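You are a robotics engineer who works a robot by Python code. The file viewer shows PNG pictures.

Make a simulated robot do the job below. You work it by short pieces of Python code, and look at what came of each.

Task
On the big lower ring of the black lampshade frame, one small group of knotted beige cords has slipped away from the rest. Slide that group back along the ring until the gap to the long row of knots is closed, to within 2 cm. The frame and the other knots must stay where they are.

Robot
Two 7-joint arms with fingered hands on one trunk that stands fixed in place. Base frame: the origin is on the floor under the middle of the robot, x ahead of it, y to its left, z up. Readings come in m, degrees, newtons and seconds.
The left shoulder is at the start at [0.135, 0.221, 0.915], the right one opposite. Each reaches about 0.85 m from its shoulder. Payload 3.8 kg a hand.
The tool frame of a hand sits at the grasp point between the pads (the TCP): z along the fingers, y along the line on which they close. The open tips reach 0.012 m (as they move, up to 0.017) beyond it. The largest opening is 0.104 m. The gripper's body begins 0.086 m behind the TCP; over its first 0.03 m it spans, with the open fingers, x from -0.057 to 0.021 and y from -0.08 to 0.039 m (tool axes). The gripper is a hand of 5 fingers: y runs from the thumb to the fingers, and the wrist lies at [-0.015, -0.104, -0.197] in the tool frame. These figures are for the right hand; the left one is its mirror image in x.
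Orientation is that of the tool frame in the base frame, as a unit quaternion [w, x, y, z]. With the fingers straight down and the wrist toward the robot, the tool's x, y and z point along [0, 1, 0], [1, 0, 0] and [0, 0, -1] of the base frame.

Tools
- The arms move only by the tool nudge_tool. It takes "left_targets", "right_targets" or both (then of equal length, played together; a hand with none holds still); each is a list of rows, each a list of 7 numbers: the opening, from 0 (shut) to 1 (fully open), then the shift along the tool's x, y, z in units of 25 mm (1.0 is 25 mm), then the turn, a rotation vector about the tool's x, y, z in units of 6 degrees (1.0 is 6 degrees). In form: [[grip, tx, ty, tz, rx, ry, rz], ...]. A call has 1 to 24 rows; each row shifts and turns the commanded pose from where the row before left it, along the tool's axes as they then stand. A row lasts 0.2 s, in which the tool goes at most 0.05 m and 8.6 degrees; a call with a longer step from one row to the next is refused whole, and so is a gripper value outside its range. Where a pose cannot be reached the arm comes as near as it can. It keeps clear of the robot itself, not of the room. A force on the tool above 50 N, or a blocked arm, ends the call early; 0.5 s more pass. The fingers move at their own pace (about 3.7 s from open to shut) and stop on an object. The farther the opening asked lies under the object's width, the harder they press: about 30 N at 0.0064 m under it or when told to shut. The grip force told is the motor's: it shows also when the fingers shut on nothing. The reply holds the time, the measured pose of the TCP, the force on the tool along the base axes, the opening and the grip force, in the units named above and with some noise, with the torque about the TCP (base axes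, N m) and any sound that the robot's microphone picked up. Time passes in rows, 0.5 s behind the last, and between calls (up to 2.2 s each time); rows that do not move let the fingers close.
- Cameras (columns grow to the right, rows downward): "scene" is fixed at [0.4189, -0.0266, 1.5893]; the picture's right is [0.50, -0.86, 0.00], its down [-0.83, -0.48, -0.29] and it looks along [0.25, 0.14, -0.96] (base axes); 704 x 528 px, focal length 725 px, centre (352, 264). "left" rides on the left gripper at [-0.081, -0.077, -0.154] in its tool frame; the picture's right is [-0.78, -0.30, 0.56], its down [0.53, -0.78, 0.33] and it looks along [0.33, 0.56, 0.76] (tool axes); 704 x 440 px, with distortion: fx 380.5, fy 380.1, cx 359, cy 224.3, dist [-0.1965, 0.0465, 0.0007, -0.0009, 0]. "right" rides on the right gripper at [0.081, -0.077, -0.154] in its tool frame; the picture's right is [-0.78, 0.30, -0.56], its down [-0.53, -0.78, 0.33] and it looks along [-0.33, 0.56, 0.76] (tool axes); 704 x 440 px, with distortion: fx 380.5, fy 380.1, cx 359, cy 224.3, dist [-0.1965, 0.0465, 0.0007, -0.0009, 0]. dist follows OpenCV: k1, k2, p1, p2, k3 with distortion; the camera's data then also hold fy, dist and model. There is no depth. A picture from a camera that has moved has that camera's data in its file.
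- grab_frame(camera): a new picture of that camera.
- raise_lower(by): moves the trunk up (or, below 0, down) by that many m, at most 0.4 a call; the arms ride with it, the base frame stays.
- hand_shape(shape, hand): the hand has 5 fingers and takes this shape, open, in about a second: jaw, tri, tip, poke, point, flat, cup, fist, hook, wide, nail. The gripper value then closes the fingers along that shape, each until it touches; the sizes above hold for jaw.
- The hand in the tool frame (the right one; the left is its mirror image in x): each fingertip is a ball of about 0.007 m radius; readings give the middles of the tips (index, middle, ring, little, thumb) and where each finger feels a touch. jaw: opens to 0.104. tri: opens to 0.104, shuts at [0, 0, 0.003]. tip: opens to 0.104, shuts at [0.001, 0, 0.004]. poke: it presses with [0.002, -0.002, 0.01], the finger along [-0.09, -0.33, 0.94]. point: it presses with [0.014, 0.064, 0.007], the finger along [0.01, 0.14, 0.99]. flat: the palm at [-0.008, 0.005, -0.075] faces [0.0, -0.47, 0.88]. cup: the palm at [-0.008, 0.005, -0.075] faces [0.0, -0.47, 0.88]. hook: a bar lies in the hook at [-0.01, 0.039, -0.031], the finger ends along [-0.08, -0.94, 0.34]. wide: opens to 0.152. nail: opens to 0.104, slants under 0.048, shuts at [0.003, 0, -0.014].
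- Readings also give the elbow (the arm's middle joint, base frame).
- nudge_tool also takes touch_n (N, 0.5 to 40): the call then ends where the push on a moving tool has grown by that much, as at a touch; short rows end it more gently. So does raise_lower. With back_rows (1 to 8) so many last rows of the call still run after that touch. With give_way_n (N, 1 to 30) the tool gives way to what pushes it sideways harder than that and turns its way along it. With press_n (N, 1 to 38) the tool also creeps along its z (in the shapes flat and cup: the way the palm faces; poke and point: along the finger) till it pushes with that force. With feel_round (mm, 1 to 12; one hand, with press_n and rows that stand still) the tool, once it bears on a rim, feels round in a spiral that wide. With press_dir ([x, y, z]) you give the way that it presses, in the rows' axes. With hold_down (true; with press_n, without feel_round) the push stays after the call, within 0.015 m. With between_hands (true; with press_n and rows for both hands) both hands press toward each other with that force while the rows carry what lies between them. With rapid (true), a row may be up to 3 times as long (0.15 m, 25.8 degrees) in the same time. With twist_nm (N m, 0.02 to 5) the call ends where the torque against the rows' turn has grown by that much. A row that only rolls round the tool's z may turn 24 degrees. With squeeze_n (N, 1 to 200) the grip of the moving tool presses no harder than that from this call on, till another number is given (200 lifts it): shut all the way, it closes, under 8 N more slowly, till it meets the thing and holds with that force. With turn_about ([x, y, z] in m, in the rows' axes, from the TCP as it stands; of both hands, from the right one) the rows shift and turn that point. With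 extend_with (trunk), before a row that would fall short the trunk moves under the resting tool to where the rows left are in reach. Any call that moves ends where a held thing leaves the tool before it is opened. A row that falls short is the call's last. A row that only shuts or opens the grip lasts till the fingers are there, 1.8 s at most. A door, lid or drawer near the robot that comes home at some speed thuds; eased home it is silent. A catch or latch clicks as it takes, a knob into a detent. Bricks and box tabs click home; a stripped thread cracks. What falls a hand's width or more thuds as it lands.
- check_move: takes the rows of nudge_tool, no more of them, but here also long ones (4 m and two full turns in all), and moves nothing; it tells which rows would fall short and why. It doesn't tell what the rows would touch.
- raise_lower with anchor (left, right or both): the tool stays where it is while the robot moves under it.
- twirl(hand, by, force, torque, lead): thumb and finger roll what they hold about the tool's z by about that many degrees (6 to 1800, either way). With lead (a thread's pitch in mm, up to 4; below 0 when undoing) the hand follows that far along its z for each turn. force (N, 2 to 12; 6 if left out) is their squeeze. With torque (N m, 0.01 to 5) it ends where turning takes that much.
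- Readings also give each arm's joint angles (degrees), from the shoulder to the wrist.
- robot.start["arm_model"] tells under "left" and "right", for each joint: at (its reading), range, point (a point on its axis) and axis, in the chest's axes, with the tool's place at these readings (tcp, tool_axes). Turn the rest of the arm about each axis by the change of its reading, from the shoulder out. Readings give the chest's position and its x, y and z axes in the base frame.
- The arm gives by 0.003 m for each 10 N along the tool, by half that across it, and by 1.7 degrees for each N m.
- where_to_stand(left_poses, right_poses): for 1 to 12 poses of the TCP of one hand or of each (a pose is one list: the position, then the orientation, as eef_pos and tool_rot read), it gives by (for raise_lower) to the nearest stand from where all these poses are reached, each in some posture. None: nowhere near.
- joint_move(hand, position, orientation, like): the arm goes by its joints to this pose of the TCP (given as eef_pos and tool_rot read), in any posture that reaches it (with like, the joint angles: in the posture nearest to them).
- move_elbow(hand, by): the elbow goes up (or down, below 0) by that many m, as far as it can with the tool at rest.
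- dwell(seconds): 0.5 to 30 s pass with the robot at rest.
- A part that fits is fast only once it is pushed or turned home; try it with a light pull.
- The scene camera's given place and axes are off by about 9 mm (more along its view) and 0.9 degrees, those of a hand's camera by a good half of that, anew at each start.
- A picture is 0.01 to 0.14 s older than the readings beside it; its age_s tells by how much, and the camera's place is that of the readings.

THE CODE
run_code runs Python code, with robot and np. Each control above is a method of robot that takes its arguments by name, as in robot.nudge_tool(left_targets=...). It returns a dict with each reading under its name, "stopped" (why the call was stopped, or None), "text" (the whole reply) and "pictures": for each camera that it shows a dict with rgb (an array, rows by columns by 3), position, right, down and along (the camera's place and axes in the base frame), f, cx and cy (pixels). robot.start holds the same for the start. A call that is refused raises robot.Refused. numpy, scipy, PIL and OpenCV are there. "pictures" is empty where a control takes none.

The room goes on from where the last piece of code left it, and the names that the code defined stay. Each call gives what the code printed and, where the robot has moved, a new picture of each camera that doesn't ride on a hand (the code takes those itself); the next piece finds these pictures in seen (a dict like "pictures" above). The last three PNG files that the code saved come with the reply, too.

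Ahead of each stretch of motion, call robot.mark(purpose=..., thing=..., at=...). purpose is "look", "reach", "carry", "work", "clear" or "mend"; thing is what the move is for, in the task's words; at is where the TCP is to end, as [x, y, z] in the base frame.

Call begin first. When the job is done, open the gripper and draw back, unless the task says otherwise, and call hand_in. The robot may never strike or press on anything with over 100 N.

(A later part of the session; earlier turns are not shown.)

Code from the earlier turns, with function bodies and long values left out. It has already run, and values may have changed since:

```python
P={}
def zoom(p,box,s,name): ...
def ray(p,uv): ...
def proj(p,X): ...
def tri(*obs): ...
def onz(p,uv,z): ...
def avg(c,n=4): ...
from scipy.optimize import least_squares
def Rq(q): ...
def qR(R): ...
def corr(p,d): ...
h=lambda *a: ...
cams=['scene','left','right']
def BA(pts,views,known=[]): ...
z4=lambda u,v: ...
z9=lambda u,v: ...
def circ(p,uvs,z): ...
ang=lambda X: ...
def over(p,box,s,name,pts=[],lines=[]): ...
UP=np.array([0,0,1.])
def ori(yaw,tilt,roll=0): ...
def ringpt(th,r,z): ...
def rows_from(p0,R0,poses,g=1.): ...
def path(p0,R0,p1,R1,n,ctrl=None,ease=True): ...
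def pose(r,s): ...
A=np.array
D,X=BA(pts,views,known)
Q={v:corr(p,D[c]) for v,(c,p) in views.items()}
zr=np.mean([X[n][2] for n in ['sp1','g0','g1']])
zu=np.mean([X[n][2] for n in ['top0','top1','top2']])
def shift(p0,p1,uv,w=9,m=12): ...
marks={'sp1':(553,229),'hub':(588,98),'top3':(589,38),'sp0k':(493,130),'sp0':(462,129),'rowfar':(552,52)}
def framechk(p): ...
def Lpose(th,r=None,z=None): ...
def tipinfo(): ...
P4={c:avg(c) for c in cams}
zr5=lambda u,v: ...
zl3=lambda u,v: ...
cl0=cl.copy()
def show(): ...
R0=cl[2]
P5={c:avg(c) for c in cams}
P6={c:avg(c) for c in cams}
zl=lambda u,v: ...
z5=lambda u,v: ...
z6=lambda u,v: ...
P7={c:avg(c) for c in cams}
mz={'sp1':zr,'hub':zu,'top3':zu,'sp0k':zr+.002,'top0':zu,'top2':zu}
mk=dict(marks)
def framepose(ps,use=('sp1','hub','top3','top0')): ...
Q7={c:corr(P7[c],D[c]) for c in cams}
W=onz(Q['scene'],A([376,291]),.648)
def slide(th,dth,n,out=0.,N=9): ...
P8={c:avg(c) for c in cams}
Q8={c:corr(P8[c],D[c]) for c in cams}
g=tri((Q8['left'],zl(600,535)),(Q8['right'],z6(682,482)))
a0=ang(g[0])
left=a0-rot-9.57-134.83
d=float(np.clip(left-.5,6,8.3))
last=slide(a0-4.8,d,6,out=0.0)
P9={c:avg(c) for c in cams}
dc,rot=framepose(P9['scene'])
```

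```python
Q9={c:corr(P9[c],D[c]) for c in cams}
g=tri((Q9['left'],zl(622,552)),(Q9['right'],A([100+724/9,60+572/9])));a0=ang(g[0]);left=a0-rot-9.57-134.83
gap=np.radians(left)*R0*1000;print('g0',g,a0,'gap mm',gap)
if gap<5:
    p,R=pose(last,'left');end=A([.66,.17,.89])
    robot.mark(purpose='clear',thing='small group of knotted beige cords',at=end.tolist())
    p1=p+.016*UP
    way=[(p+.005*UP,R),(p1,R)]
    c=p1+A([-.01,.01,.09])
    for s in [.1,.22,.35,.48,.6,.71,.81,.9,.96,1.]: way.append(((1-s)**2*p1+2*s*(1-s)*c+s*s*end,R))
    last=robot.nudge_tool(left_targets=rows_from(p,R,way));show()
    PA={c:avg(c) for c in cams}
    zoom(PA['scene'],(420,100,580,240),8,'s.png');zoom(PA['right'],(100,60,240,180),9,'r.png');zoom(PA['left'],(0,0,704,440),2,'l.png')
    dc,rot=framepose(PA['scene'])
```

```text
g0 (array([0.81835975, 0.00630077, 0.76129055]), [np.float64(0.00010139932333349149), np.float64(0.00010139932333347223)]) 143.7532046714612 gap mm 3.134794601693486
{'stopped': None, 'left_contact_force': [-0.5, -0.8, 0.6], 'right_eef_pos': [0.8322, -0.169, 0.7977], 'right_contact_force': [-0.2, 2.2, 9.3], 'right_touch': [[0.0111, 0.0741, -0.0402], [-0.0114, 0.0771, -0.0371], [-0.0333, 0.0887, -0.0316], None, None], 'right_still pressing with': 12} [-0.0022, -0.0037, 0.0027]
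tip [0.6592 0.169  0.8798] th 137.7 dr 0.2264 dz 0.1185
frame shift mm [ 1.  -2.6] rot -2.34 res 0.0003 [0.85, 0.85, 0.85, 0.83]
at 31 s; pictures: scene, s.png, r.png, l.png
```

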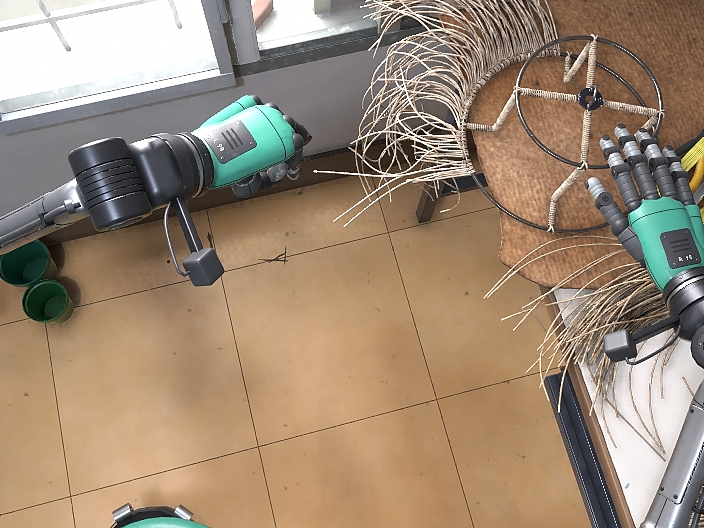

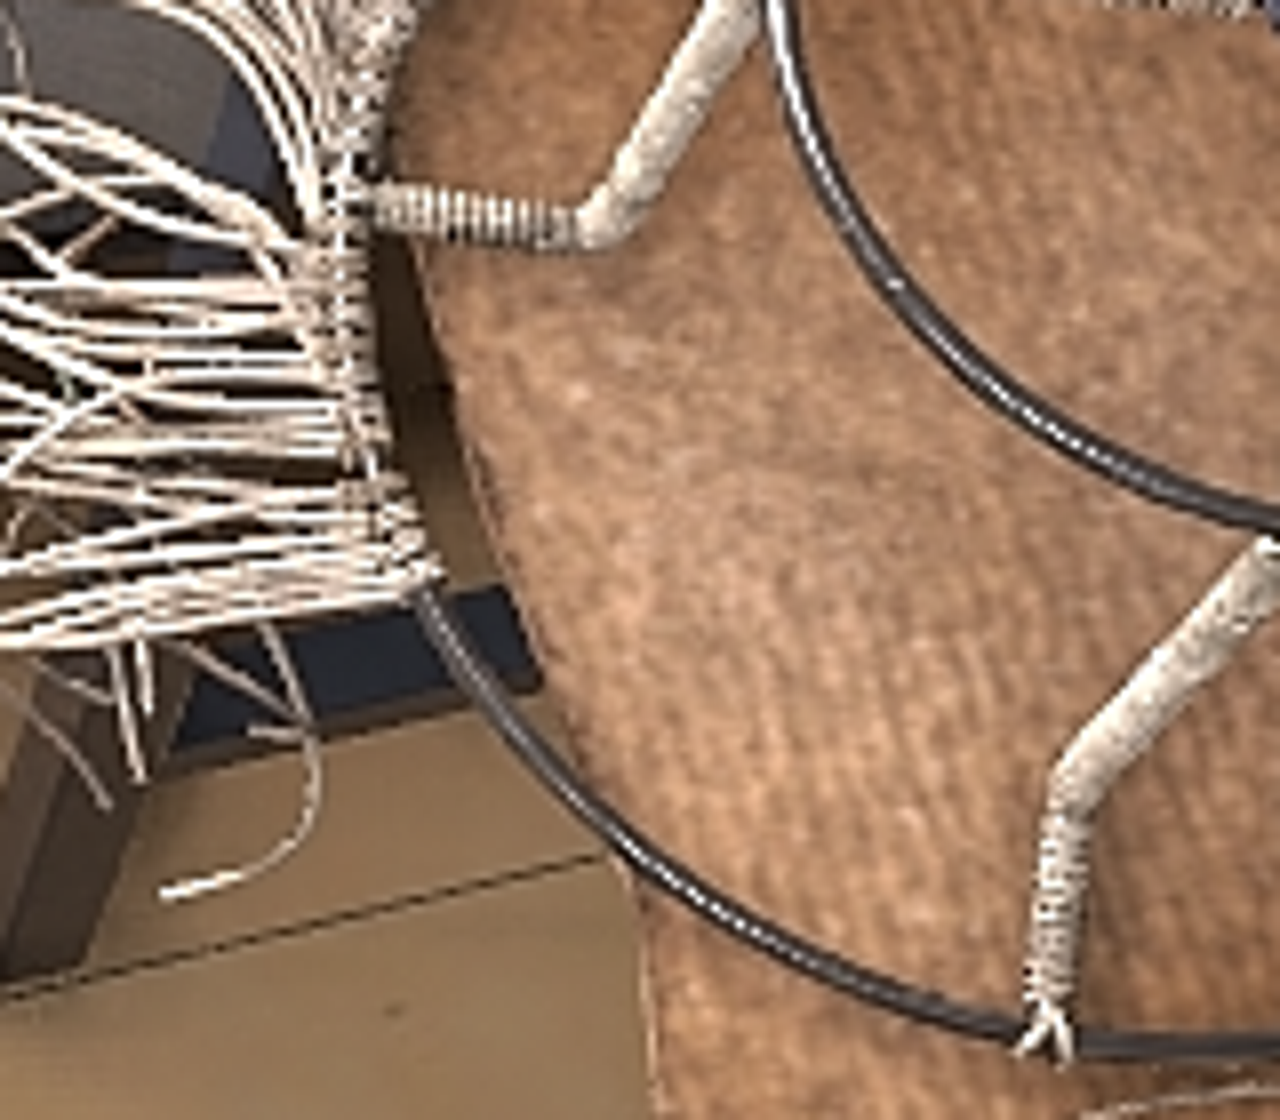

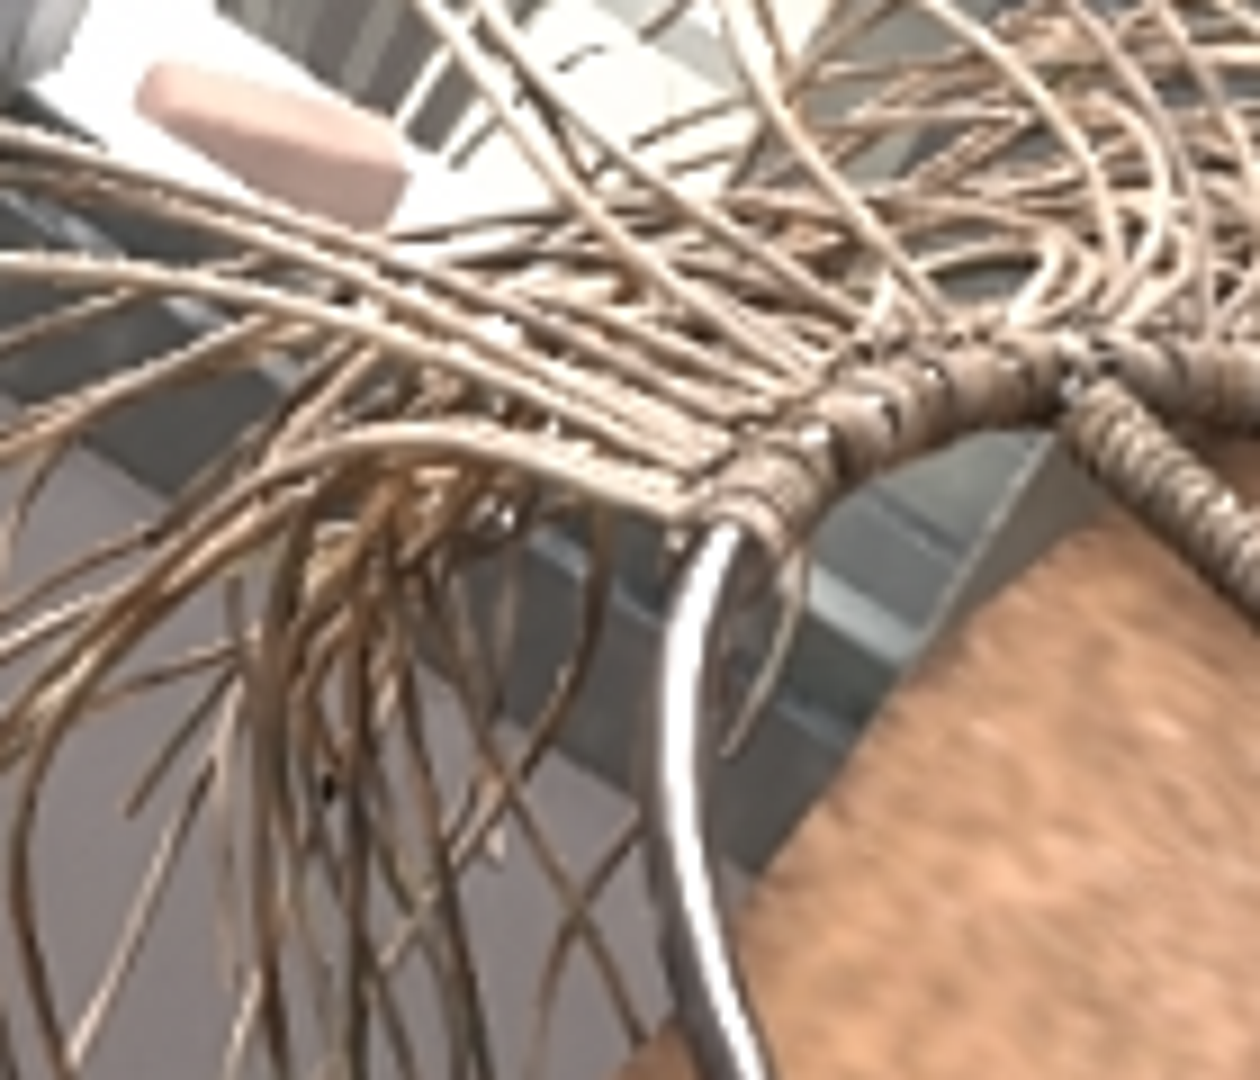

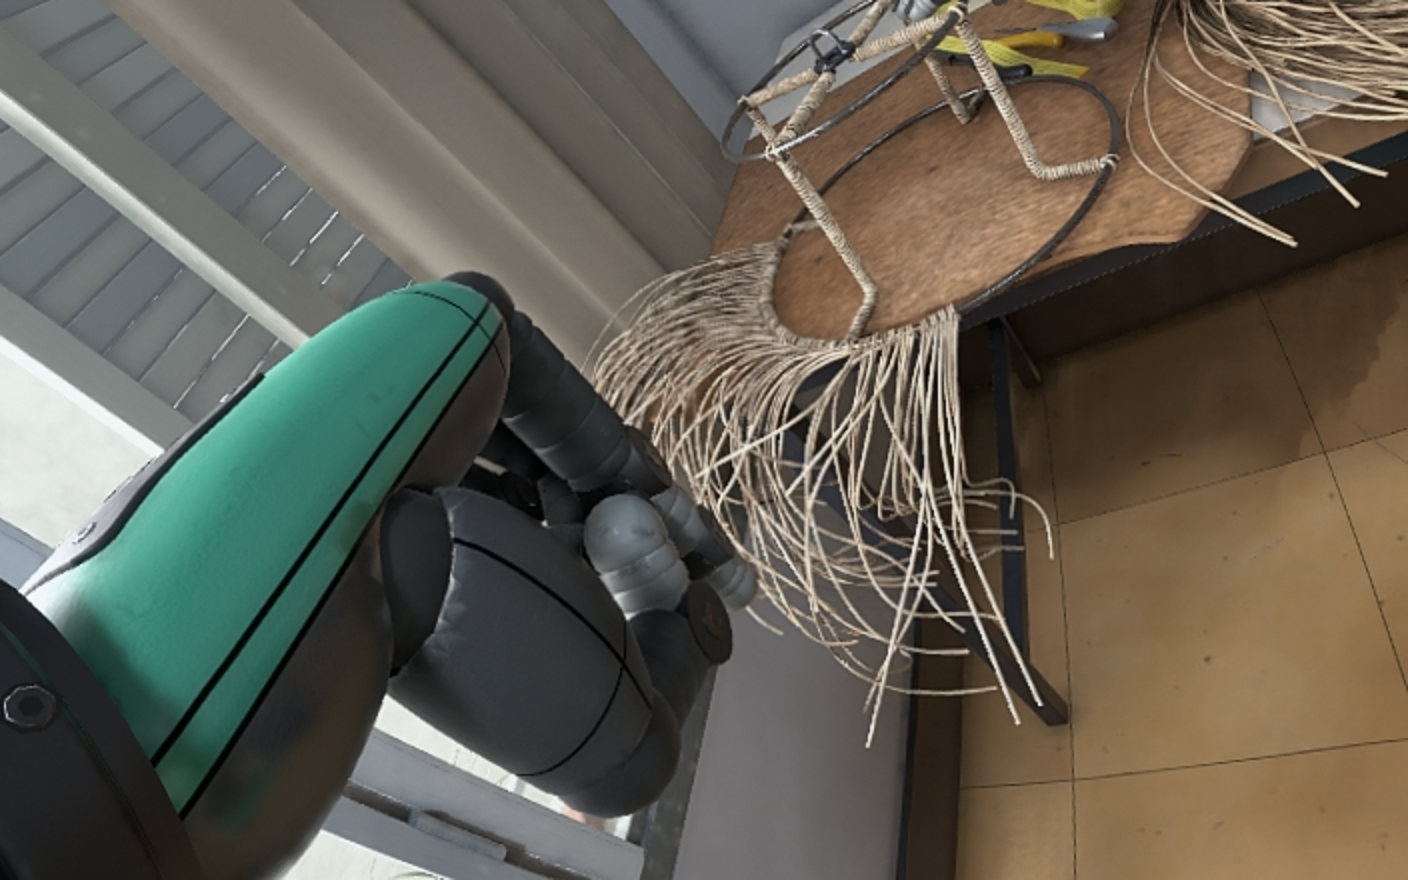

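```python
p,R=pose(last,'right');end=A([.68,-.23,.89])
robot.mark(purpose='clear',thing='black lampshade frame',at=end.tolist())
p1=p+.036*UP;c=p1+A([0,0,.055])
way=[(p+.005*UP,R),(p+.017*UP,R),(p1,R)]+[((1-s)**2*p1+2*s*(1-s)*c+s*s*end,R) for s in [.2,.4,.57,.71,.83,.93,1.]]
last=robot.nudge_tool(right_targets=rows_from(p,R,way));print(last['text'])
PB={c:avg(c) for c in cams}
dc,rot=framepose(PB['scene']);framechk(PB['scene'])
zoom(PB['scene'],(320,0,704,320),4,'s.png');zoom(PB['left'],(400,120,520,220),9,'l.png')
print('tools',[shift(P['scene'],PB['scene'],uv,m=6) for uv in [(646,206),(678,220),(684,192)]])
```

```text
time_s: 33.6
left_eef_pos: [0.6635, 0.1702, 0.8829]
left_tool_rot: [0.145, 0.83, 0.531, 0.093]
left_contact_force: [0.3, 0.7, -0.2]
left_ft_torque: [-0.01, -0.01, 0.02]
left_grip_width: 0.0001
left_grip_force: 0.1
left_shape: poke
left_fingertips: [[-0.0022, -0.0037, 0.0027], [0.0092, -0.0026, -0.047], [0.0248, -0.0064, -0.0553], [0.0368, -0.0089, -0.0619], [-0.0054, -0.0042, -0.0406]]
left_joint angles: [93.1, 54.3, -41.5, 110.5, 64.7, -68.9, 22.3]
left_elbow: [0.3163, 0.4485, 0.8611]
right_eef_pos: [0.6809, -0.2298, 0.8842]
right_tool_rot: [0.097, 0.397, 0.887, 0.215]
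right_contact_force: [-0.7, 0.0, 0.0]
right_ft_torque: [0.0, -0.01, -0.01]
right_grip_width: 0.0
right_grip_force: 0.2
right_shape: flat
right_fingertips: [[0.0124, 0.0964, -0.0252], [-0.01, 0.1057, -0.0181], [-0.0316, 0.0964, -0.0215], [-0.0556, 0.0755, -0.0361], [0.0403, 0.0568, -0.0469]]
right_joint angles: [80.0, 54.9, -24.2, 97.8, 88.1, -63.0, -15.5]
right_elbow: [0.296, -0.4521, 0.8331]
right joints allow a turn about the tool's z of: [190.0, -140.0]
trunk travel left (down, up): [-0.034, 0.422]
chest position: [0.0999, -0.0, 0.9326]
chest axes: [[0.8952, 0.0, -0.4457], [0.0, 1.0, 0.0], [0.4457, 0.0001, 0.8952]]
frame shift mm [ 1.  -2.3] rot -2.19 res 0.0003 [0.83, 0.84, 0.83, 0.86]
{'sp1': ([-1.8, -0.4], 0.83), 'hub': ([2.2, 0.2], 0.84), 'top3': ([4.6, 0.8], 0.83), 'sp0k': ([2.0, -2.0], 0.83), 'sp0': ([2.2, -3.2], 0.81), 'rowfar': ([5.0, -0.2], 0.66)}
tools [([0.0, 0.0], 0.97), ([-0.2, 0.0], 0.98), ([0.8, 0.0], 0.94)]
at 34 s; pictures: scene, s.png, l.png
```

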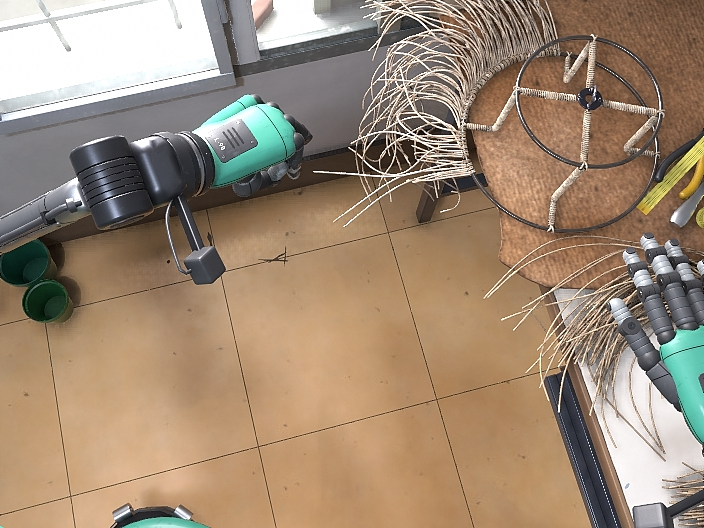

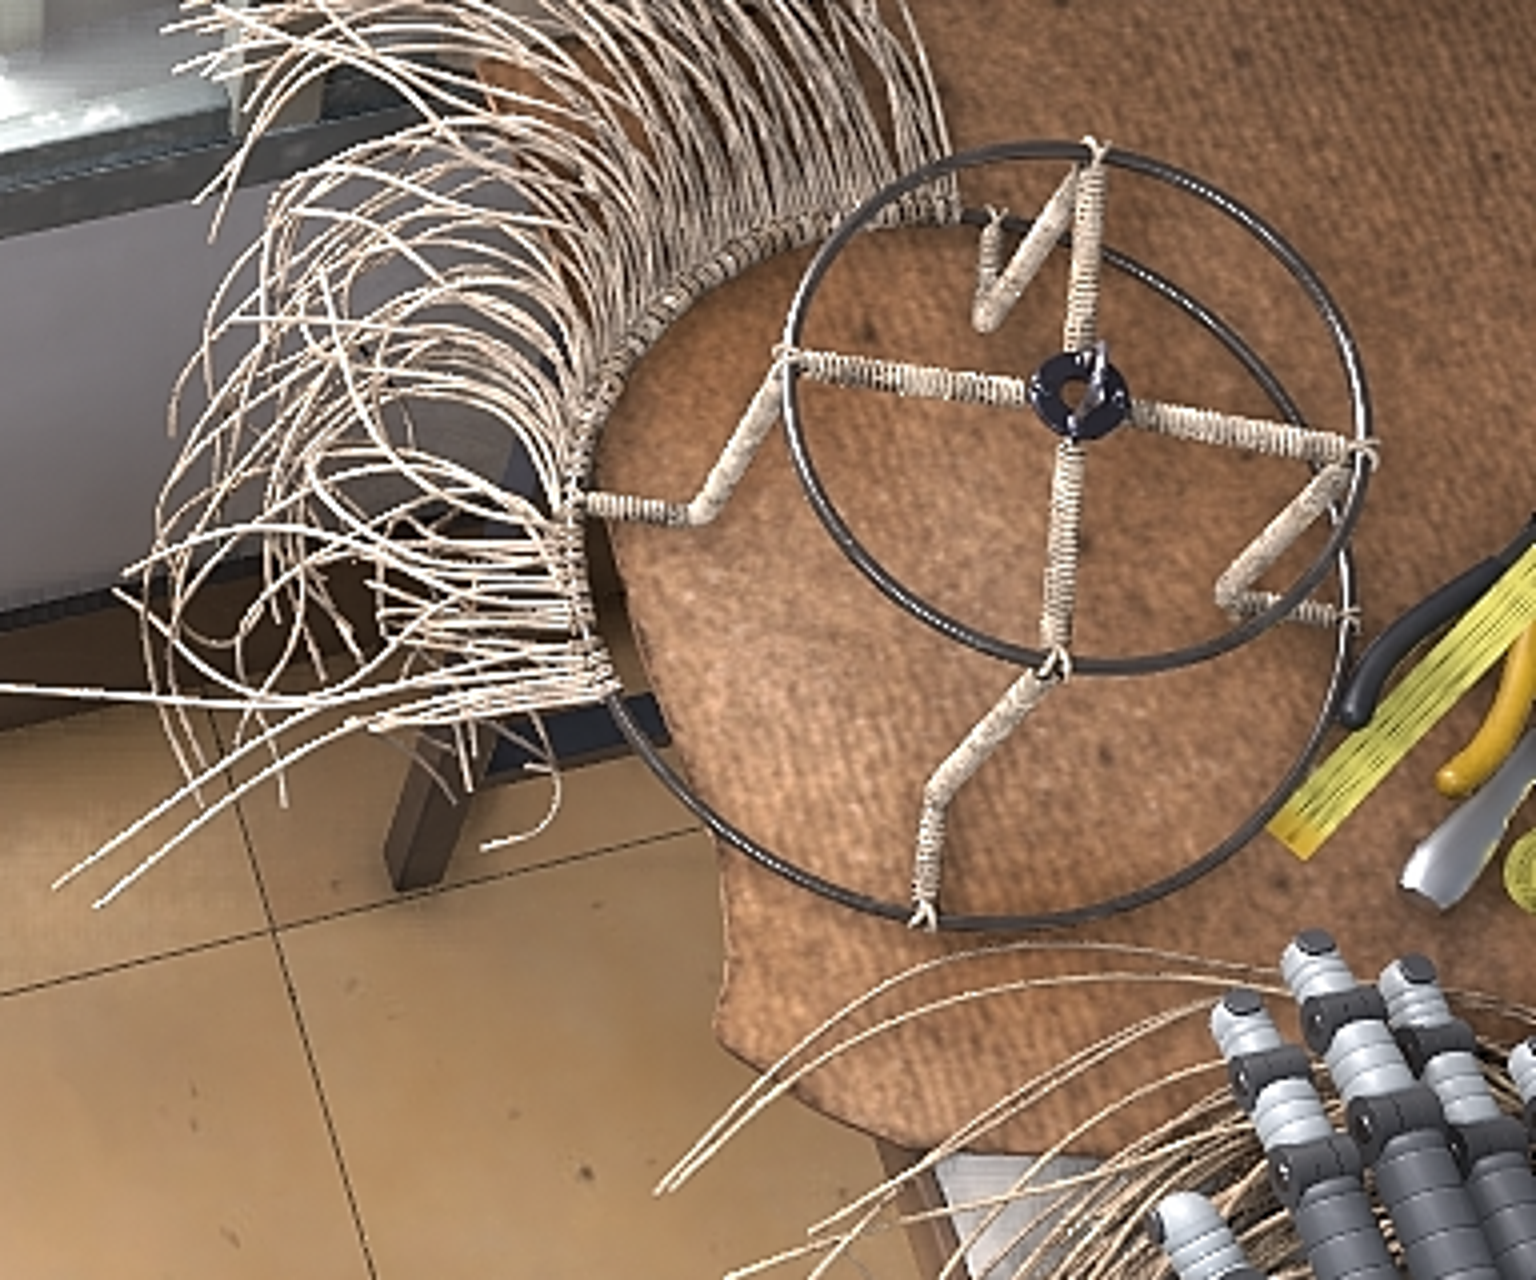

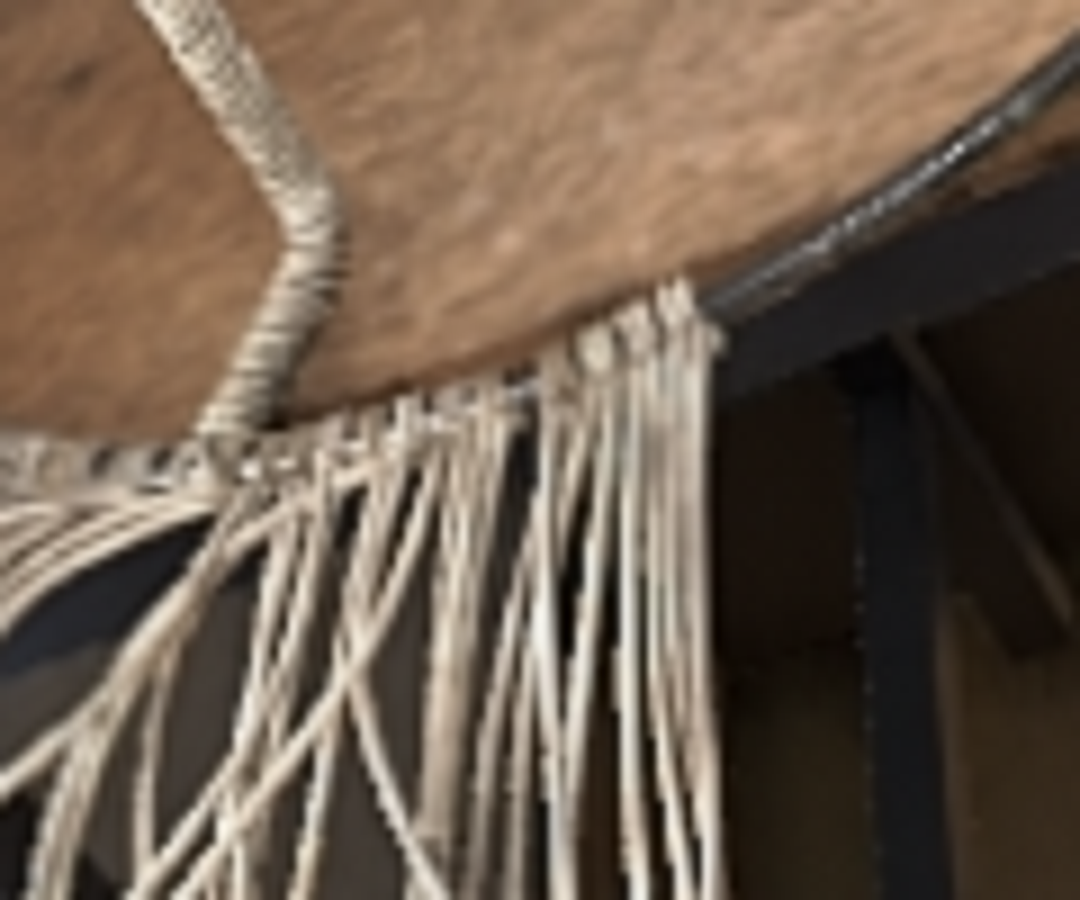

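```python
robot.mark(purpose='clear',thing='small group of knotted beige cords',at=last['left_eef_pos'])
last=robot.hand_shape(shape='jaw',hand='left')
robot.mark(purpose='clear',thing='black lampshade frame',at=last['right_eef_pos'])
last=robot.hand_shape(shape='jaw',hand='right')
print({k:last[k] for k in ['stopped','left_grip_width','right_grip_width','left_contact_force','right_contact_force']})
pf=avg('scene');framepose(pf);print(shift(PB['scene'],pf,(467,168)))
```

```text
{'stopped': None, 'left_grip_width': 0.0965, 'right_grip_width': 0.0979, 'left_contact_force': [-0.3, -0.4, 0.5], 'right_contact_force': [-0.3, 0.3, 0.2]}
frame shift mm [ 1.  -2.3] rot -2.19 res 0.0003 [0.83, 0.84, 0.83, 0.86]
([0.0, 0.0], 1.0)
at 36 s; pictures: scene
```

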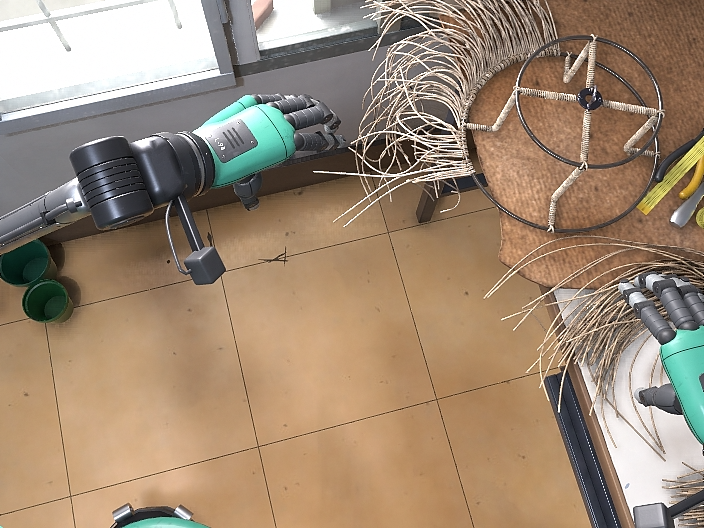

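Request:
hand_in()

```text
Handed in.
```

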